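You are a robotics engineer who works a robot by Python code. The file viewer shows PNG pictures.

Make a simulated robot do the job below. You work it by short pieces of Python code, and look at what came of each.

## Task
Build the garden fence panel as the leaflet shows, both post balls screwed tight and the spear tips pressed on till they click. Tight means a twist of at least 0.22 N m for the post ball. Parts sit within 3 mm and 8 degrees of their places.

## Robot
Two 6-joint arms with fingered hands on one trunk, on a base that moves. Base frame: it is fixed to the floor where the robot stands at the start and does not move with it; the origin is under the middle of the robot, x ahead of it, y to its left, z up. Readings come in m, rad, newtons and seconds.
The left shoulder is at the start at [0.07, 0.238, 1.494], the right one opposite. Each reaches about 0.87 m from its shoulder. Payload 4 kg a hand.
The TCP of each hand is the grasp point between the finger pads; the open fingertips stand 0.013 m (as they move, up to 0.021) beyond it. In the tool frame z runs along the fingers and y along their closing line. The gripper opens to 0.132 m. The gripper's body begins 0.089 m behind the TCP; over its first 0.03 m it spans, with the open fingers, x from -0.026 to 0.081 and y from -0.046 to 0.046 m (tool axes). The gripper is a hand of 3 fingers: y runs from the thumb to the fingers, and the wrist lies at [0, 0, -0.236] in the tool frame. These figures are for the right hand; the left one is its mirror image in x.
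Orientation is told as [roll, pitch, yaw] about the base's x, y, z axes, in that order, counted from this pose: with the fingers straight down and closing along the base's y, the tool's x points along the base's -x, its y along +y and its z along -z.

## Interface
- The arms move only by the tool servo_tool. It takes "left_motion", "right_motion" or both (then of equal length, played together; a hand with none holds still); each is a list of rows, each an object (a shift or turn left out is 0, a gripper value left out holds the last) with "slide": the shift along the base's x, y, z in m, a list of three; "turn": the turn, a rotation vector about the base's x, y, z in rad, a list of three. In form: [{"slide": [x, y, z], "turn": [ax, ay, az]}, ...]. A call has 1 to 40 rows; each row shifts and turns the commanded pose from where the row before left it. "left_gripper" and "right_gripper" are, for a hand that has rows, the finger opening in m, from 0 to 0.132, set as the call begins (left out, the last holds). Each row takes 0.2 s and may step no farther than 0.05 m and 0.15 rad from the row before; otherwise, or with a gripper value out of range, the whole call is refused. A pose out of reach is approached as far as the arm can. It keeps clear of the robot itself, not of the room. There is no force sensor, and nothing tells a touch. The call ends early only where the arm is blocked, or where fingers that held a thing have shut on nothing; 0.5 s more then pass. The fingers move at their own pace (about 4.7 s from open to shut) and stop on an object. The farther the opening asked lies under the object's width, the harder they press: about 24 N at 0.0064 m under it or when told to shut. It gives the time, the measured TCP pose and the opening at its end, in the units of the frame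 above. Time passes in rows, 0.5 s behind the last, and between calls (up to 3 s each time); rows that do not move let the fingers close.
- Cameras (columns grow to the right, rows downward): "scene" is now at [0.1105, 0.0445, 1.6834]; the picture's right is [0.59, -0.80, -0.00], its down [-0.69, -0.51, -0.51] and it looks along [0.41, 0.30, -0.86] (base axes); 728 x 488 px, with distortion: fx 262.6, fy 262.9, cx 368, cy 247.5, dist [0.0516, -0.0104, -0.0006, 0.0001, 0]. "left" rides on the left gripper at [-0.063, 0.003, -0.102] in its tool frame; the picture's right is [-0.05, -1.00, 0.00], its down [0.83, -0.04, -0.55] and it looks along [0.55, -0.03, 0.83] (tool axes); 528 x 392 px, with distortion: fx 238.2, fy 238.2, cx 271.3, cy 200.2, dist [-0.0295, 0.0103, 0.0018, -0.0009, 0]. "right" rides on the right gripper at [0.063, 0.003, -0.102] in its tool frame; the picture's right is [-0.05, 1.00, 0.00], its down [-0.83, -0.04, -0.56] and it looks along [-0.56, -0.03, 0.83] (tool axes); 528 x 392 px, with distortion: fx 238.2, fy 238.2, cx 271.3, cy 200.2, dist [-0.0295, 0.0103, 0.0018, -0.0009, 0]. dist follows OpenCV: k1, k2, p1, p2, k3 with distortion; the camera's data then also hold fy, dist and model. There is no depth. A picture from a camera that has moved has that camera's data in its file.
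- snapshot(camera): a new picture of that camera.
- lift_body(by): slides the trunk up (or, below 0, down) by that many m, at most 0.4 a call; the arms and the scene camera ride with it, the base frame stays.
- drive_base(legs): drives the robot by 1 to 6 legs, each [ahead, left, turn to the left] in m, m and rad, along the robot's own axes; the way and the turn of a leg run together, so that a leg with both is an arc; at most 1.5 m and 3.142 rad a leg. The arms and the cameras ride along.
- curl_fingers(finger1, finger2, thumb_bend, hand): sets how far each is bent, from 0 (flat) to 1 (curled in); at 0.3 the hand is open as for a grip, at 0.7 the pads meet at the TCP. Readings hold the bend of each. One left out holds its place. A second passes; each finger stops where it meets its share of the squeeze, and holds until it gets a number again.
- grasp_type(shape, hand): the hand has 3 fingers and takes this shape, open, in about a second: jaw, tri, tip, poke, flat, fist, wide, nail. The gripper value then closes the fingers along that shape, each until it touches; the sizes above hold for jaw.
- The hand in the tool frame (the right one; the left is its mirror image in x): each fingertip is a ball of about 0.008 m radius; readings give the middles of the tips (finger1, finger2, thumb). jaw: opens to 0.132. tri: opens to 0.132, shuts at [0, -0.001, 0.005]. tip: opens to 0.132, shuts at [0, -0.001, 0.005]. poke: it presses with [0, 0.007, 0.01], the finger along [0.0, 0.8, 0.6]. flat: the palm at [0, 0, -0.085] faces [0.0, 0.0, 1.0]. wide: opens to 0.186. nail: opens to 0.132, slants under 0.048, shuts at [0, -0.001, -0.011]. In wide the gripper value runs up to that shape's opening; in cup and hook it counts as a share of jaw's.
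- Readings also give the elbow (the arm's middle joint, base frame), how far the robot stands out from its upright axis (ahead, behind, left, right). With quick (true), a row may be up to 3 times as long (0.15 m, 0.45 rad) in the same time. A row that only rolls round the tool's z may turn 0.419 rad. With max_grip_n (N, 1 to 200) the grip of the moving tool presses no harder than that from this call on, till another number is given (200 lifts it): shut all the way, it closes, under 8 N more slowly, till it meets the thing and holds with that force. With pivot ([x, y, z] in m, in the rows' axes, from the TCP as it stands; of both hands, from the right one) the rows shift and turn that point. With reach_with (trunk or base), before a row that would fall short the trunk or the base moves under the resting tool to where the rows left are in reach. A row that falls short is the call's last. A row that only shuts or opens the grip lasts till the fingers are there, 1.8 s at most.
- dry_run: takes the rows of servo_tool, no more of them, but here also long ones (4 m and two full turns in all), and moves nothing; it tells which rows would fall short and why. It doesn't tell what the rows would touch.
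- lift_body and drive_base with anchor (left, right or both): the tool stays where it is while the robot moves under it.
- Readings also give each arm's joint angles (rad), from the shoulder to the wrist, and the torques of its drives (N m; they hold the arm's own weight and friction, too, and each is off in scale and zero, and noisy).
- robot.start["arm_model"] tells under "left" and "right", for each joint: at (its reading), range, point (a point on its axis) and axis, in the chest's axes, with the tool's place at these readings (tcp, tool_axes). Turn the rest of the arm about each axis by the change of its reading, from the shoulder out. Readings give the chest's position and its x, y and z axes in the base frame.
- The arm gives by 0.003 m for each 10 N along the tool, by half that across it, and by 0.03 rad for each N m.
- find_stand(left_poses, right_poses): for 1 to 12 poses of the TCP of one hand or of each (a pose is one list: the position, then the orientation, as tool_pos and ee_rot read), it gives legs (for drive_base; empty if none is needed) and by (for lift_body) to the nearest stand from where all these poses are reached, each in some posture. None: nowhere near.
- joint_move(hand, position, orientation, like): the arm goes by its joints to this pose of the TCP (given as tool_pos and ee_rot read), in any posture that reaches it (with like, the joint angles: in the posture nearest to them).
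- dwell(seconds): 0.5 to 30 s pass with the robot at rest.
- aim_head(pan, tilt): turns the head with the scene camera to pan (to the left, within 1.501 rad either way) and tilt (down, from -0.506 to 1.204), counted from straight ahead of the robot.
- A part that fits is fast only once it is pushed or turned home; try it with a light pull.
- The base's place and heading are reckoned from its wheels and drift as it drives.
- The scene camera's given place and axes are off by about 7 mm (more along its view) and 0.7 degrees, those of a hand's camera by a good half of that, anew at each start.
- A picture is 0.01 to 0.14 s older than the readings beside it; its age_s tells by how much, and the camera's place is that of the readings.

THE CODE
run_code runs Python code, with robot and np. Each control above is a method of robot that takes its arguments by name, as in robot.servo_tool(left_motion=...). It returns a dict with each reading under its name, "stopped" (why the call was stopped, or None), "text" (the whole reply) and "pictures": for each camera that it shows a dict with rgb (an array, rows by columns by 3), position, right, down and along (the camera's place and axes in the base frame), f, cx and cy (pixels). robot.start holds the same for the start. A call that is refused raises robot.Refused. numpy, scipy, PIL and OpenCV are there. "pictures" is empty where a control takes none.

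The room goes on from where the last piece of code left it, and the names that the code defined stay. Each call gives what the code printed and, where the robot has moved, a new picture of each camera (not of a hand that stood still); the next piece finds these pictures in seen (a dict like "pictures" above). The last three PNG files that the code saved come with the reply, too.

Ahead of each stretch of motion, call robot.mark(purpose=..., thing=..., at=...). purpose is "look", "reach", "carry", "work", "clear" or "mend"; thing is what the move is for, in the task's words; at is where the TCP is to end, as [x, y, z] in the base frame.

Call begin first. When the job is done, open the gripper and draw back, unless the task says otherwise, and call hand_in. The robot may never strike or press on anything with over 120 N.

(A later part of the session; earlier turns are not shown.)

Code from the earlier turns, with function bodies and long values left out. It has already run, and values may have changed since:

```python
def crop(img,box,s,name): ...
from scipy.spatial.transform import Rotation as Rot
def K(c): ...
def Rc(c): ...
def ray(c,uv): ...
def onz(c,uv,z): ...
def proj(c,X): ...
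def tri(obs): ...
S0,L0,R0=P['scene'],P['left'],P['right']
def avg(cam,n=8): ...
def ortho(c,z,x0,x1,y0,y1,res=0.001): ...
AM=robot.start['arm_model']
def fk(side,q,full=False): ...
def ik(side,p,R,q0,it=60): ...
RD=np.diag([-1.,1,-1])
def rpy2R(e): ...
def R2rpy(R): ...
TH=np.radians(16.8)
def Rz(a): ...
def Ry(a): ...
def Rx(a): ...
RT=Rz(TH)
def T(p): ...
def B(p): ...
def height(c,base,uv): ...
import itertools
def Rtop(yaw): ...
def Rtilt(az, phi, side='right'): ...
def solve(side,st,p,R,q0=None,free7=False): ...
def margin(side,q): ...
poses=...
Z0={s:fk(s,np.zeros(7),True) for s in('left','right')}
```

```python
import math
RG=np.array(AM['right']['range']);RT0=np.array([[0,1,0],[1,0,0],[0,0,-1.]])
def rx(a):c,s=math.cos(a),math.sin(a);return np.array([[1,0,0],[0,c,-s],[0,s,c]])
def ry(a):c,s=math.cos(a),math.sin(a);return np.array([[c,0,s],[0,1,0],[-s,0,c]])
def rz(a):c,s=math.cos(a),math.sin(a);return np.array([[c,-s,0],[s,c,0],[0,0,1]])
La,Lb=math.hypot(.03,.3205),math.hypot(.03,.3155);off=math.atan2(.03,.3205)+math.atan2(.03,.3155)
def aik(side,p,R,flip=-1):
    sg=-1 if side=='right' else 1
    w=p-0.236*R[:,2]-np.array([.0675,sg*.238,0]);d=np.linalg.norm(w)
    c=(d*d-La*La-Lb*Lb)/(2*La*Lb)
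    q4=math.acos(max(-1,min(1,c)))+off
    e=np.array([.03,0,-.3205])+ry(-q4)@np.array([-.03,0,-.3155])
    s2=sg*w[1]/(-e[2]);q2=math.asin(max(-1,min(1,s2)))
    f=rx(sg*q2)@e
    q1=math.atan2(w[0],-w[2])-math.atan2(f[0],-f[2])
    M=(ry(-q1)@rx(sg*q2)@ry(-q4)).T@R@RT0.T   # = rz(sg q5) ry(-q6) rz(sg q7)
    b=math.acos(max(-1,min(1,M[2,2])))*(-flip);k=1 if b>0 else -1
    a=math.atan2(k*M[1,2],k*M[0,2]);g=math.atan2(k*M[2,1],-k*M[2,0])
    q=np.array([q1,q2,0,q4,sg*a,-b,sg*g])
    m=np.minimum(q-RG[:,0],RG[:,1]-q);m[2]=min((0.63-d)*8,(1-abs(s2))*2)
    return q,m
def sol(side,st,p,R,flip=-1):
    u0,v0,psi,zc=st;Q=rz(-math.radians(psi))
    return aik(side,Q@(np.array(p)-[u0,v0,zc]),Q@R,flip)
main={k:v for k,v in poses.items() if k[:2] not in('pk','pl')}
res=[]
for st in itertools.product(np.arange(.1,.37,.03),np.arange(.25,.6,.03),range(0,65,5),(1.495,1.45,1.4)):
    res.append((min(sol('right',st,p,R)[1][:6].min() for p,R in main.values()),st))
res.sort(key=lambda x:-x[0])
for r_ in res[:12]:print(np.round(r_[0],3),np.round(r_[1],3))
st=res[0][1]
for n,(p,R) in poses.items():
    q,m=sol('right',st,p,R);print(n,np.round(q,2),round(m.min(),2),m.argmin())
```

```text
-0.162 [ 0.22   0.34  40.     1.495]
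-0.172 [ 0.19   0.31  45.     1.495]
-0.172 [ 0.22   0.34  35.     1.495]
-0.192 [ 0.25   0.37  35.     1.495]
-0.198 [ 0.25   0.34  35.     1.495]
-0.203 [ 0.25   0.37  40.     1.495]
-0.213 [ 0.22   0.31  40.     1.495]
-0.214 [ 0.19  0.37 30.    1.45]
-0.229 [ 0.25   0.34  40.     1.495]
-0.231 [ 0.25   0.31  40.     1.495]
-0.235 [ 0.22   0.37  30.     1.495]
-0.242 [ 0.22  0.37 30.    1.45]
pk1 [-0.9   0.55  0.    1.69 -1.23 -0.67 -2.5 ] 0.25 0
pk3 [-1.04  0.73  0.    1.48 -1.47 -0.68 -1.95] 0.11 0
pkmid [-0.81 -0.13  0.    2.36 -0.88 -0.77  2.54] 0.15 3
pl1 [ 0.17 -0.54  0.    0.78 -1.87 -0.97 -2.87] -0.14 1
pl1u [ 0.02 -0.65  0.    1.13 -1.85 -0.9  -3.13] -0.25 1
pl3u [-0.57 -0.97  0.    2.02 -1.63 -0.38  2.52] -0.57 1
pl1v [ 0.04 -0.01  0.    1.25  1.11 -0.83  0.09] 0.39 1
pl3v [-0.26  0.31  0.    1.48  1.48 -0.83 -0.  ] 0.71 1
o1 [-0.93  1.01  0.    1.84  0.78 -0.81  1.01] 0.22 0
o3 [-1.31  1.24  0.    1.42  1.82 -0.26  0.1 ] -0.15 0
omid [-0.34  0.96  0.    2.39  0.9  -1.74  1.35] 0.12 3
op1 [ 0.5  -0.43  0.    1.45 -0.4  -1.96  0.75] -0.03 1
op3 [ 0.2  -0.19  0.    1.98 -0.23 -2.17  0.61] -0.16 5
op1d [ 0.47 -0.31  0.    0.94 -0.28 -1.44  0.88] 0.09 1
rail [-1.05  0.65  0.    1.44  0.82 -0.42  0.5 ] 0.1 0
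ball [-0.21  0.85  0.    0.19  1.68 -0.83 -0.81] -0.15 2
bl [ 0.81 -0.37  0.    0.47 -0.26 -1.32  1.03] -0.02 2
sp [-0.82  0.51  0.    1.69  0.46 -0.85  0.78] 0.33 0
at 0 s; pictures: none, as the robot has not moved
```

```python
def Rlean(az,phi,up=True):
    return rz(math.radians(az))@ry(-math.radians(phi))@(rz(math.pi)@RD if up else RD)
def groups():
    G={}
    G['picket']={(az,phi):[((.738,v,z),Rlean(az,phi)) for v in(.08,-.04) for z in(.95,1.0)]+[((.679,v,z),Rlean(90,phi)) for v in(.47,.625) for z in(.95,1.02)] for az in(0,-90) for phi in(55,)}
    for nm,vp,vf in(('oA',.087,.625),('oB',-.013,.47),('sun',-.11,.547)):
        G[nm]={(az,phi):[((.64,vp,z),Rlean(az,phi)) for z in(.9,.96)]+[((.679,vf,z),Rlean(90,phi)) for z in(.93,1.10)] for az,phi in[(90,0),(90,15),(90,-15),(90,30),(-90,15),(-90,30)]}
    G['rail']={phi:[((.497,-.047,z),Rlean(90,phi)) for z in(.81,.9)]+[((.679,.547,z),Rlean(90,phi)) for z in(.93,1.0)] for phi in(0,15,-15)}
    G['ballpick']={0:[((.708,v,z),Rlean(0,0)) for z in(.82,.88) for v in(-.1,-.184)]}
    G['ballput']={0:[((.679,v,z),Rlean(0,0)) for z in(.96,1.0) for v in(.392,.703)]}
    G['spear']={phi:[((.551,v,z),Rlean(90,phi)) for z in(.82,.88) for v in(.107,-.01)]+[((.679,v,z),Rlean(90,phi)) for v in(.47,.625) for z in(.99,1.02)] for phi in(0,)}
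    return G
G=groups()
def evalst(st3,zs=(1.495,1.45,1.40,1.35)):
    out={}
    for g,opts in G.items():
        out[g]=max(((round(min(sol('right',tuple(st3)+(zc,),p,R)[1][[0,1,2,3,5]].min() for p,R in L),2),zc,o) for o,L in opts.items() for zc in zs),key=lambda x:x[0])
    return out
res=[]
for st in itertools.product(np.arange(.16,.37,.03),np.arange(.25,.44,.03),range(20,55,5)):
    o=evalst(st);res.append((min(v[0] for v in o.values()),st,o))
res.sort(key=lambda x:-x[0])
for r_ in res[:10]:print(r_[0],np.round(r_[1],3),{k:(float(v[0]),)+v[1:] for k,v in r_[2].items()})
```

```text
-0.08 [ 0.19  0.4  30.  ] {'picket': (0.12, 1.495, (-90, 55)), 'oA': (0.11, 1.495, (-90, 30)), 'oB': (0.28, 1.495, (-90, 30)), 'sun': (0.05, 1.495, (-90, 30)), 'rail': (-0.05, 1.495, -15), 'ballpick': (-0.04, 1.4, 0), 'ballput': (-0.08, 1.45, 0), 'spear': (-0.02, 1.495, 0)}
-0.08 [ 0.22  0.34 35.  ] {'picket': (0.0, 1.495, (-90, 55)), 'oA': (0.03, 1.495, (-90, 30)), 'oB': (0.28, 1.495, (-90, 30)), 'sun': (-0.08, 1.495, (90, 30)), 'rail': (-0.08, 1.495, -15), 'ballpick': (0.04, 1.45, 0), 'ballput': (-0.08, 1.45, 0), 'spear': (-0.05, 1.495, 0)}
-0.09 [ 0.16  0.37 35.  ] {'picket': (0.1, 1.495, (-90, 55)), 'oA': (0.24, 1.495, (-90, 30)), 'oB': (0.25, 1.495, (-90, 30)), 'sun': (0.03, 1.495, (-90, 30)), 'rail': (-0.05, 1.495, -15), 'ballpick': (-0.04, 1.4, 0), 'ballput': (-0.09, 1.45, 0), 'spear': (0.1, 1.495, 0)}
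-0.09 [ 0.19  0.43 25.  ] {'picket': (0.2, 1.495, (-90, 55)), 'oA': (0.06, 1.495, (90, 30)), 'oB': (0.25, 1.495, (-90, 30)), 'sun': (0.14, 1.495, (-90, 30)), 'rail': (-0.03, 1.495, -15), 'ballpick': (-0.09, 1.35, 0), 'ballput': (-0.09, 1.495, 0), 'spear': (-0.07, 1.495, 0)}
-0.1 [ 0.16  0.4  25.  ] {'picket': (0.22, 1.495, (-90, 55)), 'oA': (0.08, 1.495, (90, 30)), 'oB': (0.24, 1.495, (-90, 30)), 'sun': (0.25, 1.495, (-90, 30)), 'rail': (0.04, 1.495, 15), 'ballpick': (-0.0, 1.35, 0), 'ballput': (-0.1, 1.4, 0), 'spear': (-0.03, 1.495, 0)}
-0.11 [ 0.16  0.37 30.  ] {'picket': (0.15, 1.495, (-90, 55)), 'oA': (0.13, 1.495, (-90, 30)), 'oB': (0.28, 1.495, (-90, 30)), 'sun': (0.15, 1.495, (-90, 30)), 'rail': (-0.01, 1.495, -15), 'ballpick': (-0.03, 1.4, 0), 'ballput': (-0.11, 1.4, 0), 'spear': (0.02, 1.495, 0)}
-0.12 [ 0.16  0.31 45.  ] {'picket': (-0.01, 1.495, (-90, 55)), 'oA': (0.29, 1.495, (-90, 30)), 'oB': (0.13, 1.495, (-90, 30)), 'sun': (-0.04, 1.495, (90, 30)), 'rail': (-0.12, 1.495, -15), 'ballpick': (-0.05, 1.45, 0), 'ballput': (-0.08, 1.4, 0), 'spear': (-0.05, 1.495, 0)}
-0.12 [ 0.16  0.4  30.  ] {'picket': (0.17, 1.495, (-90, 55)), 'oA': (0.19, 1.495, (-90, 30)), 'oB': (0.32, 1.495, (-90, 30)), 'sun': (0.11, 1.495, (-90, 30)), 'rail': (0.02, 1.495, -15), 'ballpick': (-0.12, 1.35, 0), 'ballput': (-0.06, 1.45, 0), 'spear': (0.04, 1.495, 0)}
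-0.12 [ 0.19  0.37 35.  ] {'picket': (0.06, 1.495, (-90, 55)), 'oA': (0.17, 1.495, (-90, 30)), 'oB': (0.22, 1.495, (-90, 30)), 'sun': (-0.11, 1.495, (90, 30)), 'rail': (-0.1, 1.495, -15), 'ballpick': (-0.12, 1.4, 0), 'ballput': (-0.02, 1.45, 0), 'spear': (0.02, 1.495, 0)}
-0.12 [ 0.22  0.31 35.  ] {'picket': (-0.01, 1.495, (-90, 55)), 'oA': (-0.02, 1.495, (-90, 30)), 'oB': (0.25, 1.495, (-90, 30)), 'sun': (0.06, 1.495, (-90, 30)), 'rail': (-0.03, 1.495, -15), 'ballpick': (0.03, 1.45, 0), 'ballput': (-0.12, 1.4, 0), 'spear': (-0.06, 1.495, 0)}
at 0 s; pictures: none, as the robot has not moved
```

```python
G=groups()
G['ballput']={0:[((.679,v,z),Rlean(0,0)) for z in(.96,1.0) for v in(.392,)]}
G['spear']={(az,phi):[((.551,v,z),Rlean(az,phi)) for z in(.83,.88) for v in(.107,-.01)]+[((.679,v,z),Rlean(90,phi)) for v in(.47,.625) for z in(.99,1.02)] for az,phi in((90,0),(90,15))}
G['rail']={phi:[((.497,-.047,z),Rlean(90,phi)) for z in(.81,.9)]+[((.679,.547,z),Rlean(90,phi)) for z in(.93,1.0)] for phi in(0,15)}
res=[]
for st in itertools.product(np.arange(.04,.24,.02),np.arange(.33,.52,.02),range(10,40,5)):
    o=evalst(st,(1.495,1.45,1.4,1.35,1.3));res.append((min(v[0] for v in o.values()),st,o))
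res.sort(key=lambda x:-x[0])
for r_ in res[:10]:print(r_[0],np.round(r_[1],3),{k:(float(v[0]),)+v[1:] for k,v in r_[2].items()})
```

```text
0.05 [ 0.1   0.33 30.  ] {'picket': (0.13, 1.45, (-90, 55)), 'oA': (0.09, 1.45, (90, 30)), 'oB': (0.33, 1.495, (-90, 30)), 'sun': (0.21, 1.495, (-90, 30)), 'rail': (0.09, 1.495, 15), 'ballpick': (0.05, 1.35, 0), 'ballput': (0.26, 1.495, 0), 'spear': (0.11, 1.45, (90, 15))}
0.04 [ 0.14  0.33 30.  ] {'picket': (0.15, 1.495, (0, 55)), 'oA': (0.09, 1.495, (90, 30)), 'oB': (0.29, 1.495, (-90, 30)), 'sun': (0.24, 1.495, (-90, 30)), 'rail': (0.04, 1.495, 0), 'ballpick': (0.06, 1.4, 0), 'ballput': (0.21, 1.495, 0), 'spear': (0.08, 1.495, (90, 15))}
0.04 [ 0.14  0.37 25.  ] {'picket': (0.16, 1.495, (0, 55)), 'oA': (0.07, 1.495, (90, 30)), 'oB': (0.25, 1.495, (-90, 30)), 'sun': (0.22, 1.495, (-90, 30)), 'rail': (0.12, 1.495, 15), 'ballpick': (0.07, 1.35, 0), 'ballput': (0.21, 1.495, 0), 'spear': (0.04, 1.495, (90, 15))}
0.03 [ 0.1   0.35 25.  ] {'picket': (0.11, 1.45, (-90, 55)), 'oA': (0.03, 1.45, (90, 30)), 'oB': (0.3, 1.495, (-90, 30)), 'sun': (0.23, 1.45, (-90, 30)), 'rail': (0.03, 1.495, 15), 'ballpick': (0.09, 1.3, 0), 'ballput': (0.28, 1.495, 0), 'spear': (0.05, 1.45, (90, 15))}
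0.03 [ 0.12  0.35 25.  ] {'picket': (0.16, 1.45, (-90, 55)), 'oA': (0.07, 1.45, (90, 30)), 'oB': (0.28, 1.495, (-90, 30)), 'sun': (0.21, 1.495, (-90, 30)), 'rail': (0.14, 1.495, 15), 'ballpick': (0.05, 1.35, 0), 'ballput': (0.25, 1.495, 0), 'spear': (0.03, 1.45, (90, 15))}
0.02 [ 0.1   0.37 25.  ] {'picket': (0.18, 1.45, (-90, 55)), 'oA': (0.12, 1.45, (90, 30)), 'oB': (0.3, 1.495, (-90, 30)), 'sun': (0.24, 1.45, (-90, 30)), 'rail': (0.11, 1.495, 15), 'ballpick': (0.02, 1.3, 0), 'ballput': (0.26, 1.495, 0), 'spear': (0.08, 1.45, (90, 15))}
0.02 [ 0.12  0.33 25.  ] {'picket': (0.15, 1.45, (-90, 55)), 'oA': (0.04, 1.45, (90, 30)), 'oB': (0.29, 1.495, (-90, 30)), 'sun': (0.17, 1.495, (-90, 30)), 'rail': (0.05, 1.495, 15), 'ballpick': (0.14, 1.35, 0), 'ballput': (0.26, 1.495, 0), 'spear': (0.02, 1.45, (90, 15))}
0.02 [ 0.14  0.35 25.  ] {'picket': (0.12, 1.45, (-90, 55)), 'oA': (0.04, 1.495, (90, 30)), 'oB': (0.26, 1.495, (-90, 30)), 'sun': (0.17, 1.495, (-90, 30)), 'rail': (0.12, 1.495, 15), 'ballpick': (0.07, 1.35, 0), 'ballput': (0.23, 1.495, 0), 'spear': (0.02, 1.495, (90, 15))}
0.01 [ 0.12  0.39 20.  ] {'picket': (0.21, 1.45, (-90, 55)), 'oA': (0.03, 1.45, (90, 30)), 'oB': (0.25, 1.495, (-90, 30)), 'sun': (0.18, 1.495, (-90, 30)), 'rail': (0.12, 1.495, 15), 'ballpick': (0.01, 1.3, 0), 'ballput': (0.26, 1.495, 0), 'spear': (0.02, 1.495, (90, 15))}
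-0.0 [ 0.08  0.35 30.  ] {'picket': (0.14, 1.45, (-90, 55)), 'oA': (0.09, 1.35, (-90, 15)), 'oB': (0.35, 1.495, (-90, 30)), 'sun': (0.19, 1.45, (-90, 30)), 'rail': (0.07, 1.495, 15), 'ballpick': (-0.0, 1.3, 0), 'ballput': (0.27, 1.495, 0), 'spear': (0.1, 1.45, (90, 15))}
at 0 s; pictures: none, as the robot has not moved
```

```python
def mg(st3,L,zs): return max(((round(float(min(sol('right',tuple(st3)+(zc,),p,R)[1][[0,1,2,3,5]].min() for p,R in L)),2),zc) for zc in zs))
def search(Gs,zs=(1.495,1.45,1.4,1.35),n=3):
    res=[]
    for st in itertools.product(np.arange(.04,.28,.03),np.arange(.22,.52,.03),range(15,55,5)):
        o=[]
        for L in Gs:
            o.append(mg(st,L,zs))
            if o[-1][0]<-0.05:break
        res.append((min(v[0] for v in o),st,o))
    res.sort(key=lambda x:-x[0])
    for r_ in res[:n]:print('   ',r_[0],np.round(r_[1],3),r_[2])
def orn(phi,az,vp,vf): return [((.64,vp,z),Rlean(az,phi)) for z in(.9,.95)]+[((.679,vf,z),Rlean(90,phi)) for z in(.92,1.085)]
pk=[((.738,v,z),Rlean(0,55)) for v in(.08,-.04) for z in(.95,1.0)]+[((.679,v,z),Rlean(90,55)) for v in(.47,.625) for z in(.95,1.02)]
for phi,az in((0,90),(20,90),(20,-90)):
    print('orn',phi,az);search([orn(phi,90,.087,.625)+orn(phi,90,-.013,.47)+orn(phi,az,-.11,.547),pk])
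print('rail');search([G['rail'][0]])
print('spear');search([G['spear'][(90,0)]])
print('balls');search([[((.708,v,z),Rlean(0,0)) for z in(.82,.88) for v in(-.1,-.184)],[((.679,v,z),Rlean(0,0)) for z in(.96,1.0) for v in(.392,.703)]])
```

```text
orn 0 90
    -0.02 [ 0.1   0.43 35.  ] [(-0.02, 1.495), (0.09, 1.495)]
    -0.03 [ 0.13  0.46 25.  ] [(-0.03, 1.495), (0.18, 1.495)]
    -0.04 [ 0.13  0.43 30.  ] [(-0.04, 1.495), (0.12, 1.495)]
orn 20 90
    0.04 [ 0.16  0.37 30.  ] [(0.04, 1.495), (0.06, 1.495)]
    0.03 [ 0.13  0.4  25.  ] [(0.03, 1.45), (0.2, 1.495)]
    0.03 [ 0.16  0.34 30.  ] [(0.03, 1.495), (0.13, 1.495)]
orn 20 -90
    0.13 [ 0.13  0.43 25.  ] [(0.13, 1.495), (0.18, 1.495)]
    0.12 [ 0.16  0.46 25.  ] [(0.12, 1.495), (0.14, 1.495)]
    0.11 [ 0.13  0.4  30.  ] [(0.11, 1.495), (0.13, 1.495)]
rail
    0.16 [ 0.13  0.49 20.  ] [(0.16, 1.495)]
    0.15 [ 0.1   0.46 25.  ] [(0.15, 1.495)]
    0.15 [ 0.16  0.52 20.  ] [(0.15, 1.495)]
spear
    0.21 [ 0.07  0.43 40.  ] [(0.21, 1.495)]
    0.2 [ 0.07  0.46 35.  ] [(0.2, 1.495)]
    0.19 [ 0.07  0.4  40.  ] [(0.19, 1.495)]
balls
    -0.0 [ 0.22  0.28 50.  ] [(-0.0, 1.495), (0.02, 1.45)]
    -0.01 [ 0.25  0.31 45.  ] [(0.01, 1.495), (-0.01, 1.495)]
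    -0.03 [ 0.19  0.34 40.  ] [(-0.03, 1.45), (-0.0, 1.45)]
at 0 s; pictures: none, as the robot has not moved
```

```python
st=(.13,.44,25,1.495)
def loc(p,R,st=st):
    Q=rz(-math.radians(st[2]));return Q@(np.array(p)-[st[0],st[1],0]),Q@R
def longrows(p,R,L):
    rows=[]
    for p2,R2 in L:
        rows.append(dict(slide=[float(x) for x in np.array(p2)-p],turn=[float(x) for x in Rot.from_matrix(R2@R.T).as_rotvec()]));p,R=np.array(p2),R2
    return rows
p0=np.array(robot.start['right_tool_pos']);Rr0=rpy2R(robot.start['right_ee_rot'])
tests={'picket':[((.65,.15,1.03),Rlean(90,0)),((.70,.08,1.03),Rlean(0,30)),((.738,.08,.95),Rlean(0,55)),((.738,-.04,.95),Rlean(0,55)),((.738,-.04,1.0),Rlean(0,55)),((.75,.25,1.02),Rlean(45,55)),((.679,.625,1.02),Rlean(90,55)),((.679,.625,.95),Rlean(90,55))],
'orn':[((.64,.087,.9),Rlean(90,20)),((.74,.3,1.085),Rlean(90,20)),((.679,.47,1.085),Rlean(90,20)),((.679,.625,1.085),Rlean(90,20)),((.679,.625,.92),Rlean(90,20))],
'spear':[((.55,.107,.83),Rlean(90,0)),((.68,.3,1.03),Rlean(90,0)),((.679,.47,1.03),Rlean(90,0)),((.679,.625,1.03),Rlean(90,0)),((.679,.625,.99),Rlean(90,0))],
'rail':[((.497,-.047,.9),Rlean(90,0)),((.497,-.047,.81),Rlean(90,0)),((.55,.25,1.0),Rlean(90,0)),((.679,.547,1.0),Rlean(90,0)),((.679,.547,.93),Rlean(90,0))]}
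for n,L in tests.items():
    print(n)
    for p,R in L:
        q,m=sol('right',st,p,R);print('  ',np.round(q,2),round(m.min(),2))
    print(robot.dry_run(right_motion=longrows(p0,Rr0,[loc(p,R) for p,R in L]))['text'])
```

```text
picket
   [-0.35  1.12  0.    1.82  1.06 -1.33  0.67] 0.2
   [-0.94  1.57  0.    1.87  0.29 -0.53 -3.04] -0.17
   [-0.53  0.76  0.    1.47 -0.61 -0.29 -3.09] -0.09
   [-0.57  0.91  0.    1.17 -1.99 -0.16 -1.53] 0.42
   [-0.82  1.14  0.    1.38 -1.3  -0.29 -1.95] 0.18
   [-0.4   0.87  0.    1.59  1.7  -0.37  0.57] 0.48
   [ 0.26  0.    0.    1.28  0.92 -1.2   0.24] 0.4
   [ 0.33  0.    0.    0.96  1.02 -1.06  0.01] 0.31
right hand would fall short: row 2, 3, 4, 5, 6 (row 2: the arm can't take that pose from this posture; short by 0.07 m and 1.309 rad; another posture of the arm reaches the last pose; with reach_with the robot looks for a place from which the rows are in reach)
right fingertips at the last pose, as now bent (base frame): [[0.646, -0.088, 0.958], [0.64, -0.1, 0.938], [0.508, -0.032, 0.948]]
orn
   [-0.28  0.89  0.    1.15  1.44 -1.06 -0.14] 0.45
   [ 0.2   0.7   0.    1.59  1.01 -1.63  0.5 ] 0.38
   [ 0.26  0.14  0.    1.76  0.47 -1.84  0.58] 0.16
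   [ 0.47 -0.26  0.    1.43  0.07 -1.73  0.55] 0.14
   [ 0.48 -0.19  0.    0.89  0.15 -1.21  0.47] 0.21
right hand would fall short: row 4, 5 (row 4: the arm would meet the robot's body; short by 0.031 m and 0.0 rad; another posture of the arm reaches the last pose; with reach_with the robot looks for a place from which the rows are in reach)
right fingertips at the last pose, as now bent (base frame): [[0.647, -0.086, 0.92], [0.637, -0.106, 0.912], [0.507, -0.033, 0.917]]
spear
   [-0.44  0.65  0.    1.42  0.7  -1.02  0.33] 0.72
   [ 0.11  0.43  0.    1.75  0.44 -1.84  0.51] 0.17
   [ 0.33 -0.09  0.    1.53 -0.09 -1.87  0.44] 0.14
   [ 0.61 -0.35  0.    1.02 -0.28 -1.66  0.62] 0.05
   [ 0.63 -0.32  0.    0.88 -0.26 -1.53  0.64] 0.08
right hand would fall short: row 4, 5 (row 4: the arm would meet the robot's body; short by 0.112 m and 0.0 rad; no clear posture reaches the last pose from here; it does with the base 0.0 m ahead and 0.1 to the left; it does with the tool turned by [0.471, -0.227, 0.0] rad about the base axes; with reach_with the robot looks for a place from which the rows are in reach)
right fingertips at the last pose, as now bent (base frame): [[0.647, -0.087, 0.986], [0.636, -0.108, 0.986], [0.506, -0.035, 0.987]]
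rail
   [-1.05  1.23  0.    1.48  1.4  -0.49  0.25] 0.1
   [-0.57  0.8   0.    1.07  1.17 -0.72 -0.12] 0.42
   [-0.4   0.65  0.    2.11  0.59 -1.61  0.75] 0.4
   [ 0.44 -0.23  0.    1.25 -0.21 -1.7   0.51] 0.17
   [ 0.46 -0.2   0.    1.   -0.18 -1.47  0.55] 0.2
right hand would fall short: row 4, 5 (row 4: the arm would meet the robot's body; short by 0.063 m and 0.0 rad; another posture of the arm reaches the last pose; with reach_with the robot looks for a place from which the rows are in reach)
right fingertips at the last pose, as now bent (base frame): [[0.614, -0.157, 0.926], [0.604, -0.179, 0.926], [0.474, -0.105, 0.927]]
at 0 s; pictures: scene
```

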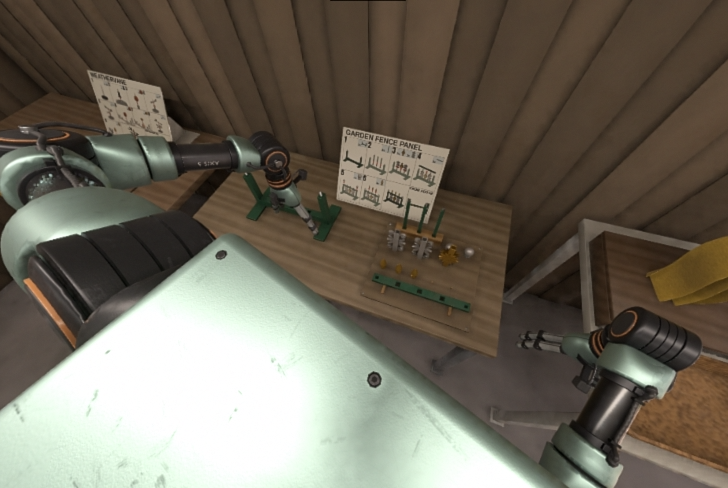

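```python
import re
for x,z in [(.4,.95),(.5,.95),(.57,.95),(.5,1.08),(.6,1.08),(.65,1.08),(.62,1.0)]:
    R=Rlean(50,0)
    t=robot.dry_run(right_motion=longrows(p0,Rr0,[((x,-.24,z),R),((x,0.0,z),R)]))['text']
    s=float(re.search(r'short by ([\d.]+) m',t).group(1))
    q,m=aik('right',np.array([x,-s,z-1.495]),R)
    print(x,z,'y',-s,np.round(q,2),t[:90])
print(robot.dry_run(right_motion=longrows(p0,Rr0,[((.5,-.24,1.0),R)])))
```

```text
0.4 0.95 y -0.185 [-0.05 -0.18  0.    1.74 -0.18 -1.69  0.67] right hand would fall short: row 2 (row 2: the arm would meet the robot's body; short by 0
0.5 0.95 y -0.168 [ 0.28 -0.17  0.    1.34 -0.16 -1.62  0.74] right hand would fall short: row 2 (row 2: the arm would meet the robot's body; short by 0
0.57 0.95 y -0.105 [ 0.59 -0.24  0.    0.84 -0.2  -1.45  0.86] right hand would fall short: row 2 (row 2: the arm would meet the robot's body; short by 0
0.5 1.08 y -0.022 [ 0.37 -0.59  0.    1.45 -0.57 -1.84  0.77] right hand would fall short: row 1, 2 (row 1: joint 5 at its end (1 is at the shoulder); s
0.6 1.08 y -0.101 [ 0.7  -0.28  0.    1.07 -0.22 -1.78  0.83] right hand would fall short: row 2 (row 2: the arm would meet the robot's body; short by 0
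0.65 1.08 y -0.028 [ 1.17 -0.34  0.    0.19 -0.13 -1.38  1.03] right hand would fall short: row 2 (row 2: the arm is stretched; short by 0.028 m and 0.0 
0.62 1.0 y -0.029 [ 1.03 -0.33  0.    0.19 -0.18 -1.25  1.05] right hand would fall short: row 2 (row 2: the arm is stretched; short by 0.029 m and 0.0 
{'stopped': None, 'text': 'every row is in reach\nright fingertips at the last pose, as now bent (base frame): [[0.563, -0.28, 0.996], [0.548, -0.299, 0.996], [0.441, -0.194, 0.997]]', 'every row is in reach': '', 'right fingertips at the last pose, as now bent (base frame)': [[0.563, -0.28, 0.996], [0.548, -0.299, 0.996], [0.441, -0.194, 0.997]], 'pictures': {}}
at 0 s; pictures: scene
```

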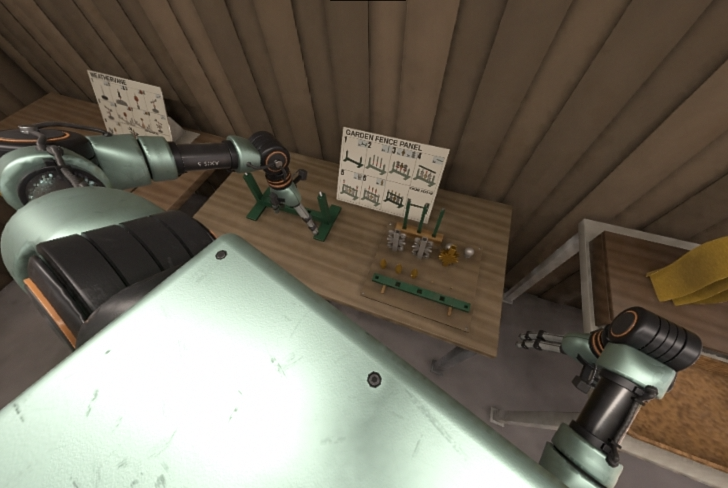

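```python
_aik=aik
def aik(side,p,R,flip=-1):
    q,m=_aik(side,p,R,flip);m[1]=min(m[1],q[1]+0.17+max(0,q[0]-.35)*.3);return q,m
def search(Gs,zs=(1.495,1.45,1.4,1.35),n=4):
    res=[]
    for st in itertools.product(np.arange(.04,.28,.03),np.arange(.28,.60,.03),range(5,55,5)):
        o=[]
        for L in Gs:
            o.append(mg(st,L,zs))
            if o[-1][0]<-0.05:break
        res.append((min(v[0] for v in o),st,o))
    res.sort(key=lambda x:-x[0])
    for r_ in res[:n]:print('   ',r_[0],np.round(r_[1],3),r_[2])
pk2=[((.738,v,z),Rlean(-90,55)) for v in(.08,-.04) for z in(.95,1.0)]+pk[4:]
print('pk');search([pk]);print('pk2');search([pk2])
for phi,az in((20,90),(20,-90)):
    print('orn',phi,az);search([orn(phi,90,.087,.625)+orn(phi,90,-.013,.47)+orn(phi,az,-.11,.547)])
print('orn all turned');search([orn(20,-90,.087,.625)+orn(20,-90,-.013,.47)+orn(20,-90,-.11,.547)])
print('rail');search([G['rail'][0]]);search([G['rail'][15]])
print('spear');search([G['spear'][(90,0)]])
```

```text
pk
    0.22 [ 0.04  0.55 10.  ] [(0.22, 1.35)]
    0.21 [ 0.16  0.52 20.  ] [(0.21, 1.495)]
    0.2 [ 0.07  0.58 10.  ] [(0.2, 1.35)]
    0.2 [ 0.1   0.49 25.  ] [(0.2, 1.495)]
pk2
    0.32 [ 0.25  0.58 25.  ] [(0.32, 1.495)]
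    0.3 [ 0.22  0.58 30.  ] [(0.3, 1.495)]
    0.3 [ 0.25  0.58 20.  ] [(0.3, 1.495)]
    0.3 [ 0.28  0.58 25.  ] [(0.3, 1.495)]
orn 20 90
    0.02 [ 0.13  0.34 35.  ] [(0.02, 1.495)]
    -0.0 [ 0.07  0.37 25.  ] [(-0.0, 1.4)]
    -0.0 [ 0.1   0.37 30.  ] [(-0.0, 1.45)]
    -0.01 [ 0.1   0.34 30.  ] [(-0.01, 1.45)]
orn 20 -90
    0.09 [ 0.07  0.4  30.  ] [(0.09, 1.45)]
    0.09 [ 0.1  0.4 35. ] [(0.09, 1.495)]
    0.08 [ 0.1   0.37 35.  ] [(0.08, 1.495)]
    0.07 [ 0.07  0.37 40.  ] [(0.07, 1.495)]
orn all turned
    0.15 [ 0.07  0.43 35.  ] [(0.15, 1.495)]
    0.15 [ 0.1   0.46 30.  ] [(0.15, 1.495)]
    0.12 [ 0.07  0.46 25.  ] [(0.12, 1.45)]
    0.12 [ 0.13  0.49 30.  ] [(0.12, 1.495)]
rail
    0.14 [ 0.07  0.46 30.  ] [(0.14, 1.495)]
    0.12 [ 0.07  0.43 30.  ] [(0.12, 1.495)]
    0.1 [ 0.04  0.52 15.  ] [(0.1, 1.4)]
    0.1 [ 0.07  0.52 20.  ] [(0.1, 1.45)]
    0.13 [ 0.1  0.4 30. ] [(0.13, 1.495)]
    0.11 [ 0.04  0.46 15.  ] [(0.11, 1.4)]
    0.11 [ 0.1   0.37 30.  ] [(0.11, 1.495)]
    0.1 [ 0.04  0.43 25.  ] [(0.1, 1.45)]
spear
    0.21 [ 0.07  0.43 40.  ] [(0.21, 1.495)]
    0.2 [ 0.07  0.46 35.  ] [(0.2, 1.495)]
    0.19 [ 0.07  0.4  40.  ] [(0.19, 1.495)]
    0.18 [ 0.07  0.43 35.  ] [(0.18, 1.495)]
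at 0 s; pictures: none, as the robot has not moved
```

```python
import time
R90=Rlean(90,0)
Gs=[[((.679,v,z),R90) for v in(.47,.625) for z in(.91,1.07)],
    [((.64,v,z),R90) for v in(.087,-.11) for z in(.89,.93)],
    [((.497,-.047,z),R90) for z in(.81,.86)],
    [((.551,v,z),R90) for v in(.107,-.01) for z in(.83,.88)]]
search(Gs,n=8)
st=(.10,.43,35,1.495)
for az0,phi in((0,40),(0,55),(0,70),(-90,45)):
    print(az0,phi)
    L=[((.738,.08,.95),Rlean(az0,phi)),((.738,-.04,.95),Rlean(az0,phi)),((.738,-.04,1.0),Rlean(az0,phi))]+[((.738,-.04+s*.55,1.02),Rlean(az0+(90-az0)*s,phi)) for s in(.2,.4,.6,.8,1)]+[((.679,.625,.95),Rlean(90,phi))]
    for p,R in L:
        q,m=sol('right',st,p,R);print('  ',np.round(q,2),round(m.min(),2),m.argmin())
```

```text
    0.02 [ 0.1  0.4 40. ] [(0.02, 1.495), (0.07, 1.495), (0.07, 1.495), (0.11, 1.495)]
    0.0 [ 0.1   0.46 30.  ] [(0.0, 1.495), (0.02, 1.45), (0.23, 1.495), (0.26, 1.495)]
    -0.0 [ 0.13  0.4  35.  ] [(-0.0, 1.495), (0.11, 1.495), (0.09, 1.495), (0.15, 1.495)]
    -0.01 [ 0.1   0.37 45.  ] [(0.01, 1.495), (0.01, 1.495), (-0.01, 1.495), (-0.0, 1.495)]
    -0.01 [ 0.13  0.4  40.  ] [(-0.01, 1.495), (0.03, 1.495), (0.0, 1.495), (0.01, 1.495)]
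    -0.01 [ 0.13  0.43 35.  ] [(-0.01, 1.495), (0.08, 1.495), (0.1, 1.495), (0.14, 1.495)]
    -0.02 [ 0.07  0.34 50.  ] [(-0.01, 1.45), (-0.02, 1.495), (-0.02, 1.495), (-0.01, 1.495)]
    -0.02 [ 0.1   0.49 25.  ] [(-0.02, 1.495), (-0.01, 1.4), (0.14, 1.45), (0.2, 1.495)]
0 40
   [-0.74  1.07  0.    1.5   0.01 -0.36  3.08] -0.08 6
   [-0.82  1.13  0.    1.17 -1.6  -0.04 -1.52] 0.19 2
   [-1.38  1.57  0.    1.36 -1.12 -0.42 -1.41] -0.23 0
   [-1.23  1.57  0.    1.58 -1.03 -0.39 -1.85] -0.18 2
   [-1.07  1.57  0.    1.66 -1.21 -0.21 -1.95] -0.08 2
   [-0.52  1.12  0.    1.65  1.46 -0.43  1.03] 0.2 2
   [-0.1   0.75  0.    1.55  1.26 -0.94  0.71] 0.63 2
   [ 0.25  0.45  0.    1.31  1.06 -1.27  0.41] 0.62 1
   [ 0.3   0.12  0.    1.14  0.77 -1.12  0.37] 0.29 1
0 55
   [-0.7   0.88  0.    1.43 -0.89 -0.39 -2.54] 0.45 0
   [-0.74  0.96  0.    1.09 -1.84 -0.31 -1.46] 0.37 2
   [-1.06  1.21  0.    1.31 -1.33 -0.49 -1.64] 0.09 0
   [-1.27  1.46  0.    1.51 -1.36 -0.66 -1.62] -0.12 0
   [-0.95  1.28  0.    1.57 -1.9  -0.34 -1.54] 0.08 2
   [-0.57  1.03  0.    1.55  2.4  -0.29  0.01] 0.28 2
   [-0.18  0.76  0.    1.44  1.73 -0.74  0.28] 0.63 2
   [ 0.21  0.49  0.    1.18  1.44 -1.14  0.14] 0.54 2
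   [ 0.27  0.18  0.    1.01  1.2  -1.    0.06] 0.35 1
0 70
   [-0.59  0.7   0.    1.25 -1.65 -0.53 -1.99] 0.56 0
   [-0.56  0.78  0.    0.86 -2.18 -0.6  -1.3 ] 0.21 2
   [-0.82  0.94  0.    1.15 -1.73 -0.63 -1.55] 0.33 0
   [-0.9   1.03  0.    1.35 -1.91 -0.64 -1.53] 0.25 0
   [-0.75  0.98  0.    1.39 -2.46 -0.53 -1.25] 0.34 2
   [-0.5   0.87  0.    1.37  2.93 -0.53 -0.65] -0.07 4
   [-0.16  0.69  0.    1.24  2.22 -0.81 -0.24] 0.62 2
   [ 0.25  0.48  0.    0.93  1.8  -1.17 -0.22] 0.28 2
   [ 0.35  0.2   0.    0.7   1.66 -1.03 -0.4 ] 0.09 2
-90 45
   [ 0.17  0.57  0.    1.01 -0.15 -1.56 -2.72] 0.29 6
   [ 0.08  0.76  0.    0.86  0.04 -1.34 -2.77] 0.22 2
   [-0.05  0.88  0.    1.1   0.19 -1.49 -2.74] 0.26 6
   [-0.4   0.94  0.    1.68  0.11 -1.38 -2.85] 0.15 6
   [-0.54  0.91  0.    1.88 -0.05 -1.06  3.12] -0.12 6
   [-0.52  0.88  0.    1.88  0.14 -0.66  2.51] 0.46 2
   [-0.25  0.73  0.    1.7   0.99 -0.67  1.17] 0.66 2
   [ 0.23  0.47  0.    1.28  1.19 -1.22  0.33] 0.64 1
   [ 0.28  0.15  0.    1.11  0.9  -1.07  0.28] 0.32 1
at 0 s; pictures: none, as the robot has not moved
```

```python
RP=Rlean(90,50)
LT=[((.64,v,z),R90) for v in(.087,-.11) for z in(.89,.95)]+[((.497,-.047,z),R90) for z in(.81,.9)]+[((.551,v,z),R90) for v in(.107,-.01) for z in(.83,.9)]+[((.738,v,z),RP) for v in(.08,-.04) for z in(.95,1.1)]
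LTb=[((.708,v,z),R90) for z in(.82,.9) for v in(-.1,-.184)]
LF=[((.679,v,z),R90) for v in(.47,.625) for z in(.91,1.08)]+[((.679,v,z),RP) for v in(.47,.625) for z in(.95,1.1)]
LFb=[((.679,v,z),R90) for z in(.96,1.0) for v in(.392,.703)]
for u0 in(.10,.14,.18,.22,.26):
    for psi in(0,10,20,30):
        s=''
        for L in(LT,LTb,LF,LFb):
            r_=[(mg((u0,v,psi),L,(1.495,1.45,1.4)),round(v,2)) for v in np.arange(0,1.2,.03)]
            b=max(r_);ok=[v for m,v in r_ if m[0]>=.15]
            s+=f' | {b[0]} {b[1]} '+(f'[{ok[0]},{ok[-1]}]' if ok else '[]')
        print(u0,psi,s)
```

```text
0.1 0  | (-0.32, 1.4) 0.18 [] | (-0.1, 1.4) 0.09 [] | (-0.11, 1.4) 0.78 [] | (0.08, 1.45) 0.87 []
0.1 10  | (-0.1, 1.4) 0.21 [] | (0.17, 1.4) 0.09 [0.06,0.09] | (-0.01, 1.495) 0.66 [] | (0.19, 1.495) 0.84 [0.84,0.84]
0.1 20  | (0.07, 1.4) 0.21 [] | (0.33, 1.4) 0.12 [0.0,0.21] | (0.03, 1.495) 0.66 [] | (0.26, 1.495) 0.87 [0.75,0.93]
0.1 30  | (0.17, 1.45) 0.12 [0.12,0.12] | (0.41, 1.4) 0.09 [0.0,0.24] | (0.02, 1.495) 0.57 [] | (0.23, 1.495) 0.69 [0.63,0.72]
0.14 0  | (-0.21, 1.4) 0.24 [] | (0.15, 1.4) 0.12 [0.12,0.12] | (-0.07, 1.45) 0.78 [] | (0.13, 1.45) 0.93 []
0.14 10  | (0.02, 1.4) 0.24 [] | (0.31, 1.4) 0.18 [0.03,0.24] | (0.01, 1.495) 0.72 [] | (0.22, 1.495) 0.9 [0.87,0.9]
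0.14 20  | (0.11, 1.45) 0.21 [] | (0.41, 1.4) 0.21 [0.0,0.27] | (-0.0, 1.495) 0.63 [] | (0.21, 1.495) 0.87 [0.78,0.93]
0.14 30  | (0.1, 1.495) 0.15 [] | (0.51, 1.45) 0.09 [0.0,0.24] | (-0.01, 1.495) 0.54 [] | (0.15, 1.495) 0.66 [0.66,0.66]
0.18 0  | (-0.08, 1.4) 0.3 [] | (0.28, 1.4) 0.21 [0.15,0.24] | (-0.09, 1.495) 0.78 [] | (0.14, 1.495) 0.93 []
0.18 10  | (0.03, 1.4) 0.3 [] | (0.35, 1.45) 0.15 [0.06,0.3] | (-0.03, 1.495) 0.72 [] | (0.22, 1.495) 0.96 [0.87,0.96]
0.18 20  | (0.12, 1.495) 0.21 [] | (0.47, 1.45) 0.15 [0.0,0.33] | (-0.02, 1.495) 0.81 [] | (0.16, 1.495) 0.78 [0.78,0.78]
0.18 30  | (-0.01, 1.495) 0.12 [] | (0.51, 1.495) 0.06 [0.0,0.21] | (-0.05, 1.495) 0.54 [] | (0.08, 1.495) 0.66 []
0.22 0  | (0.01, 1.4) 0.33 [] | (0.28, 1.4) 0.27 [0.15,0.33] | (-0.05, 1.495) 0.81 [] | (0.18, 1.495) 0.96 [0.96,0.99]
0.22 10  | (0.12, 1.45) 0.3 [] | (0.44, 1.4) 0.3 [0.06,0.36] | (-0.05, 1.45) 0.9 [] | (0.26, 1.495) 0.99 [0.87,1.02]
0.22 20  | (0.08, 1.495) 0.24 [] | (0.48, 1.45) 0.15 [0.0,0.33] | (-0.07, 1.495) 0.66 [] | (0.05, 1.495) 1.02 []
0.22 30  | (-0.16, 1.495) 0.09 [] | (0.57, 1.495) 0.09 [0.0,0.27] | (-0.16, 1.495) 0.54 [] | (-0.06, 1.495) 0.66 []
0.26 0  | (0.06, 1.45) 0.33 [] | (0.38, 1.45) 0.24 [0.15,0.36] | (-0.07, 1.495) 0.81 [] | (0.19, 1.495) 1.02 [0.96,1.02]
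0.26 10  | (0.15, 1.45) 0.3 [0.3,0.3] | (0.49, 1.45) 0.24 [0.06,0.39] | (-0.04, 1.495) 0.87 [] | (0.15, 1.495) 1.02 [1.02,1.02]
0.26 20  | (-0.06, 1.495) 0.33 [] | (0.57, 1.495) 0.18 [0.0,0.3] | (-0.22, 1.495) 0.66 [] | (-0.02, 1.495) 1.05 []
0.26 30  | (-0.28, 1.495) 0.09 [] | (0.53, 1.495) 0.09 [0.0,0.3] | (-0.32, 1.495) 0.54 [] | (-0.19, 1.495) 0.63 []
at 0 s; pictures: none, as the robot has not moved
```

```python
def search(Gs,zs=(1.495,1.46,1.42,1.38,1.34),n=5):
    res=[]
    for st in itertools.product(np.arange(.04,.28,.02),np.arange(.12,.55,.02),range(15,55,5)):
        o=[]
        for L in Gs:
            o.append(mg(st,L,zs))
            if o[-1][0]<0.0:break
        res.append((min(v[0] for v in o)+(0 if len(o)==len(Gs) else -1),st,o))
    res.sort(key=lambda x:-x[0])
    for r_ in res[:n]:print('   ',r_[0],np.round(r_[1],3),r_[2])
def GP(phi):
    R=Rlean(90,phi)
    return [[((.679,v,z),R) for v in(.47,.625) for z in(.95,1.1)],[((.738,v,z),R) for v in(.08,-.04) for z in(.95,1.03)]]
def GO(phi):
    R=Rlean(90,phi)
    return [[((.679,v,z),R) for v in(.47,.625) for z in(.92,1.08)],[((.64,v,z),R) for v in(.087,-.11) for z in(.9,.94)]]
def GR(phi):
    R=Rlean(90,phi)
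    return [[((.679,.547,z),R) for z in(.93,1.0)],[((.497,-.047,z),R) for z in(.81,.9)]]
for nm,g in [('p45',GP(45)),('o20',GO(20)),('o25',GO(25)),('p40o25',GP(40)+GO(25)+GR(20)),('p45o20',GP(45)+GO(20)+GR(20))]:
    print(nm);search(g)
```

```text
p45
    0.09 [ 0.1   0.16 40.  ] [(0.1, 1.34), (0.09, 1.495)]
    0.09 [ 0.12  0.16 40.  ] [(0.1, 1.34), (0.09, 1.495)]
    0.09 [ 0.12  0.18 40.  ] [(0.1, 1.34), (0.09, 1.495)]
    0.08 [ 0.08  0.18 40.  ] [(0.11, 1.34), (0.08, 1.46)]
    0.08 [ 0.08  0.22 35.  ] [(0.14, 1.34), (0.08, 1.42)]
o20
    0.1 [ 0.12  0.3  40.  ] [(0.1, 1.46), (0.1, 1.495)]
    0.09 [ 0.08  0.28 45.  ] [(0.15, 1.42), (0.09, 1.495)]
    0.09 [ 0.1   0.28 40.  ] [(0.09, 1.42), (0.11, 1.495)]
    0.09 [ 0.1  0.3 40. ] [(0.09, 1.42), (0.14, 1.495)]
    0.08 [ 0.06  0.26 45.  ] [(0.08, 1.38), (0.1, 1.495)]
o25
    0.14 [ 0.08  0.24 45.  ] [(0.14, 1.38), (0.15, 1.495)]
    0.11 [ 0.06  0.2  50.  ] [(0.11, 1.34), (0.12, 1.495)]
    0.11 [ 0.06  0.22 50.  ] [(0.13, 1.34), (0.11, 1.495)]
    0.11 [ 0.12  0.28 40.  ] [(0.11, 1.42), (0.14, 1.495)]
    0.1 [ 0.08  0.26 40.  ] [(0.11, 1.38), (0.1, 1.495)]
p40o25
    0.03 [ 0.08  0.32 30.  ] [(0.12, 1.38), (0.03, 1.34), (0.06, 1.38), (0.06, 1.42), (0.12, 1.46), (0.2, 1.495)]
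    0.02 [ 0.08  0.26 35.  ] [(0.15, 1.38), (0.05, 1.42), (0.02, 1.34), (0.11, 1.495), (0.15, 1.42), (0.13, 1.495)]
    0.02 [ 0.1  0.3 30. ] [(0.05, 1.38), (0.03, 1.38), (0.02, 1.38), (0.13, 1.46), (0.06, 1.46), (0.18, 1.495)]
    0.02 [ 0.1   0.32 30.  ] [(0.07, 1.38), (0.02, 1.38), (0.03, 1.38), (0.12, 1.46), (0.08, 1.495), (0.16, 1.495)]
    0.02 [ 0.12  0.24 35.  ] [(0.03, 1.42), (0.04, 1.495), (0.02, 1.38), (0.13, 1.495), (0.04, 1.46), (0.05, 1.495)]
p45o20
    -0.04 [ 0.12  0.22 40.  ] [(0.12, 1.38), (0.0, 1.495), (0.0, 1.38), (-0.0, 1.495), (0.11, 1.46), (-0.04, 1.495)]
    -1.01 [ 0.04  0.48 45.  ] [(-0.01, 1.495)]
    -1.01 [ 0.06  0.12 50.  ] [(-0.0, 1.34), (-0.01, 1.495)]
    -1.01 [ 0.06  0.22 40.  ] [(0.22, 1.34), (-0.01, 1.42)]
    -1.01 [ 0.06  0.26 35.  ] [(0.2, 1.34), (-0.01, 1.34)]
at 0 s; pictures: none, as the robot has not moved
```

```python
for phi,psi in((0,10),(15,10),(15,25)):
    print('lean',phi,'heading',psi,' columns: v0 - v_target');dv=np.arange(0,.62,.05);print('     ',dv)
    R=Rlean(90,phi)
    for u0 in np.arange(.06,.32,.03):
        print(round(u0,2),np.array([mg((u0,.547+d,psi),[((.679,.547,z),R) for z in(.92,1.075)],(1.495,1.46))[0] for d in dv]))
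```

```text
lean 0 heading 10  columns: v0 - v_target
      [0.   0.05 0.1  0.15 0.2  0.25 0.3  0.35 0.4  0.45 0.5  0.55 0.6 ]
0.06 [-0.04  0.09  0.07  0.1   0.13  0.13  0.09  0.13  0.07 -0.05 -0.21 -0.39 -0.59]
0.09 [-0.04  0.04  0.1   0.08  0.08  0.1   0.13  0.18  0.16  0.14 -0.03 -0.21 -0.42]
0.12 [-0.12 -0.03  0.05  0.03  0.03  0.06  0.1   0.17  0.23  0.23  0.15 -0.04 -0.26]
0.15 [-0.21 -0.1   0.01 -0.01 -0.01  0.03  0.09  0.17  0.26  0.34  0.29  0.13 -0.1 ]
0.18 [-0.29 -0.17 -0.02 -0.05 -0.04  0.01  0.1   0.21  0.32  0.31  0.23  0.14  0.06]
0.21 [-0.37 -0.23 -0.06 -0.07 -0.06  0.    0.12  0.27  0.29  0.15  0.08  0.06  0.06]
0.24 [-0.46 -0.31 -0.12 -0.09 -0.08  0.01  0.17  0.36  0.11 -0.03 -0.09 -0.09 -0.04]
0.27 [-0.58 -0.41 -0.19 -0.1  -0.09  0.03  0.24  0.17 -0.09 -0.23 -0.27 -0.24 -0.18]
0.3 [-0.73 -0.54 -0.29 -0.09 -0.09  0.06  0.29 -0.04 -0.31 -0.44 -0.46 -0.41 -0.31]
lean 15 heading 10  columns: v0 - v_target
      [0.   0.05 0.1  0.15 0.2  0.25 0.3  0.35 0.4  0.45 0.5  0.55 0.6 ]
0.06 [ 0.08  0.14  0.12  0.11  0.12  0.14  0.12  0.02 -0.12 -0.28 -0.46 -0.67 -0.9 ]
0.09 [ 0.06  0.16  0.15  0.15  0.17  0.2   0.17  0.2   0.07 -0.1  -0.29 -0.5  -0.74]
0.12 [-0.01  0.11  0.11  0.11  0.14  0.19  0.24  0.24  0.25  0.08 -0.12 -0.34 -0.58]
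0.15 [-0.08  0.06  0.07  0.09  0.13  0.2   0.27  0.34  0.35  0.25  0.05 -0.18 -0.43]
0.18 [-0.13  0.02  0.04  0.07  0.13  0.22  0.32  0.42  0.31  0.24  0.13 -0.03 -0.28]
0.21 [-0.19 -0.02  0.01  0.05  0.14  0.27  0.41  0.28  0.15  0.09  0.08  0.03 -0.14]
0.24 [-0.26 -0.07 -0.01  0.05  0.17  0.34  0.33  0.11 -0.02 -0.06 -0.05 -0.01 -0.02]
0.27 [-0.35 -0.13 -0.02  0.05  0.21  0.41  0.15 -0.08 -0.2  -0.23 -0.2  -0.13 -0.04]
0.3 [-0.47 -0.21 -0.03  0.06  0.27  0.32 -0.06 -0.3  -0.4  -0.41 -0.35 -0.26 -0.14]
lean 15 heading 25  columns: v0 - v_target
      [0.   0.05 0.1  0.15 0.2  0.25 0.3  0.35 0.4  0.45 0.5  0.55 0.6 ]
0.06 [ 0.21  0.22  0.26  0.32  0.4   0.34  0.24  0.11  0.07 -0.09 -0.3  -0.54 -0.79]
0.09 [ 0.17  0.19  0.25  0.35  0.46  0.27  0.13  0.05  0.02 -0.05 -0.14 -0.38 -0.64]
0.12 [ 0.14  0.18  0.26  0.39  0.35  0.13 -0.01 -0.09 -0.11 -0.09 -0.11 -0.24 -0.5 ]
0.15 [ 0.11  0.16  0.28  0.45  0.22 -0.02 -0.17 -0.25 -0.26 -0.22 -0.14 -0.13 -0.37]
0.18 [ 0.09  0.15  0.3   0.44  0.07 -0.19 -0.35 -0.42 -0.41 -0.35 -0.25 -0.14 -0.24]
0.21 [ 0.06  0.15  0.32  0.33 -0.09 -0.38 -0.55 -0.6  -0.57 -0.48 -0.37 -0.23 -0.17]
0.24 [ 0.05  0.14  0.3   0.21 -0.27 -0.59 -0.76 -0.79 -0.73 -0.62 -0.48 -0.32 -0.16]
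0.27 [ 0.04  0.13  0.21  0.09 -0.46 -0.82 -0.98 -0.99 -0.9  -0.75 -0.58 -0.4  -0.3 ]
0.3 [ 0.    0.12  0.13 -0.03 -0.67 -1.06 -1.21 -1.19 -1.06 -0.88 -0.68 -0.48 -0.44]
at 0 s; pictures: none, as the robot has not moved
```

```python
for phi in(45,50):
    R=Rlean(90,phi)
    plc=[((.679,v,z),R) for v in(.47,.625) for z in(.95,1.0)]+[((.679,.39,1.11),R)]
    print(phi,'all3');search([plc+[((.738,v,z),R) for v in(.08,-.04) for z in(.95,1.01)]],n=3)
    print(phi,'p2p1');search([plc+[((.738,v,z),R) for v in(.08,.02) for z in(.95,1.01)]+[((.64,-.11,z),Rlean(90,15)) for z in(.9,.94)]],n=3)
R=Rlean(90,15)
print('S3');search([[((.679,v,z),R) for v in(.47,.625) for z in(.92,1.075)]+[((.64,v,z),R) for v in(.087,-.013) for z in(.9,.94)]+sum(GR(15),[])],n=4)
```

```text
45 all3
    0.09 [ 0.08  0.28 30.  ] [(0.09, 1.34)]
    0.08 [ 0.08  0.26 30.  ] [(0.08, 1.34)]
    0.07 [ 0.08  0.24 30.  ] [(0.07, 1.34)]
45 p2p1
    0.03 [ 0.14  0.28 35.  ] [(0.03, 1.495)]
    0.03 [ 0.14  0.3  35.  ] [(0.03, 1.495)]
    0.02 [ 0.14  0.26 35.  ] [(0.02, 1.495)]
50 all3
    0.09 [ 0.08  0.26 30.  ] [(0.09, 1.34)]
    0.09 [ 0.16  0.2  45.  ] [(0.09, 1.495)]
    0.08 [ 0.08  0.24 30.  ] [(0.08, 1.34)]
50 p2p1
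    0.02 [ 0.14  0.26 35.  ] [(0.02, 1.495)]
    -0.01 [ 0.08  0.32 20.  ] [(-0.01, 1.34)]
    -0.01 [ 0.1   0.28 25.  ] [(-0.01, 1.42)]
S3
    0.07 [ 0.1   0.42 30.  ] [(0.07, 1.495)]
    0.06 [ 0.08  0.44 25.  ] [(0.06, 1.46)]
    0.05 [ 0.06  0.44 30.  ] [(0.05, 1.46)]
    0.05 [ 0.08  0.4  35.  ] [(0.05, 1.495)]
at 0 s; pictures: none, as the robot has not moved
```

```python
R=Rlean(90,50)
plc=[((.679,v,z),R) for v in(.47,.625) for z in(.95,1.0)]+[((.66,.39,1.11),R),((.68,.15,1.1),R)]
Lp=plc+[((.738,v,z),R) for v in(.08,-.04) for z in(.95,1.01)]
search([Lp],zs=(1.495,1.42,1.38,1.34,1.3,1.26,1.22),n=12)
for st in[(.08,.26,30,1.34),(.16,.2,45,1.495)]:
    for p,R in Lp:
        q,m=sol('right',st,p,R);print('  ',p,np.round(q,2),round(m.min(),2),m.argmin())
```

```text
0.08 [ 0.04  0.22 30.  ] [(0.08, 1.22)]
    0.08 [ 0.06  0.28 25.  ] [(0.08, 1.22)]
    0.07 [ 0.06  0.24 25.  ] [(0.07, 1.22)]
    0.07 [ 0.06  0.26 25.  ] [(0.07, 1.26)]
    0.06 [ 0.04  0.26 25.  ] [(0.06, 1.22)]
    0.04 [ 0.04  0.24 30.  ] [(0.04, 1.22)]
    0.03 [ 0.06  0.22 25.  ] [(0.03, 1.22)]
    0.03 [ 0.06  0.26 20.  ] [(0.03, 1.22)]
    0.03 [ 0.06  0.3  25.  ] [(0.03, 1.22)]
    0.03 [ 0.08  0.2  25.  ] [(0.03, 1.22)]
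    0.03 [ 0.08  0.26 25.  ] [(0.03, 1.34)]
    0.02 [ 0.06  0.2  30.  ] [(0.02, 1.26)]
   (0.679, 0.47, 0.95) [ 0.4   0.09  0.    1.4   0.84 -1.36  0.52] 0.28 1
   (0.679, 0.47, 1.0) [ 0.43  0.1   0.    1.51  0.83 -1.45  0.62] 0.29 1
   (0.679, 0.625, 0.95) [ 0.72 -0.18  0.    0.88  0.62 -1.12  0.47] 0.1 1
   (0.679, 0.625, 1.0) [ 0.72 -0.19  0.    1.03  0.57 -1.24  0.57] 0.09 1
   (0.66, 0.39, 1.11) [ 0.42  0.38  0.    1.86  1.1  -1.62  0.92] 0.39 5
   (0.68, 0.15, 1.1) [-0.28  1.57  0.    1.78  2.38 -0.84  0.29] -0.2 2
   (0.738, 0.08, 0.95) [ 0.07  1.    0.    1.14  1.9  -1.35 -0.03] 0.32 2
   (0.738, 0.08, 1.01) [-0.01  1.16  0.    1.28  2.06 -1.3   0.07] 0.17 2
   (0.738, -0.04, 0.95) [ 0.2   1.06  0.    0.69  1.91 -1.59 -0.34] 0.09 2
   (0.738, -0.04, 1.01) [ 0.01  1.23  0.    0.91  2.16 -1.53 -0.22] 0.12 2
   (0.679, 0.47, 0.95) [ 0.08  0.15  0.    1.32  0.95 -0.91  0.4 ] 0.32 1
   (0.679, 0.47, 1.0) [ 0.05  0.18  0.    1.51  0.89 -1.    0.56] 0.35 1
   (0.679, 0.625, 0.95) [ 0.52 -0.08  0.    0.72  0.81 -0.72  0.32] 0.11 2
   (0.679, 0.625, 1.0) [ 0.44 -0.09  0.    1.01  0.66 -0.88  0.52] 0.11 1
   (0.66, 0.39, 1.11) [-0.17  0.54  0.    2.02  1.03 -1.05  0.93] 0.5 3
   (0.68, 0.15, 1.1) [-1.06  1.57  0.    1.96 -2.45 -0.25 -1.35] -0.56 2
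   (0.738, 0.08, 0.95) [-0.52  0.95  0.    1.17  2.37 -0.9  -0.45] 0.38 2
   (0.738, 0.08, 1.01) [-0.86  1.27  0.    1.41  2.88 -0.73 -0.63] -0.02 4
   (0.738, -0.04, 0.95) [-0.49  0.96  0.    0.76  2.5  -1.22 -0.71] 0.14 2
   (0.738, -0.04, 1.01) [-0.93  1.24  0.    1.08  3.   -1.06 -0.82] -0.13 4
at 0 s; pictures: none, as the robot has not moved
```

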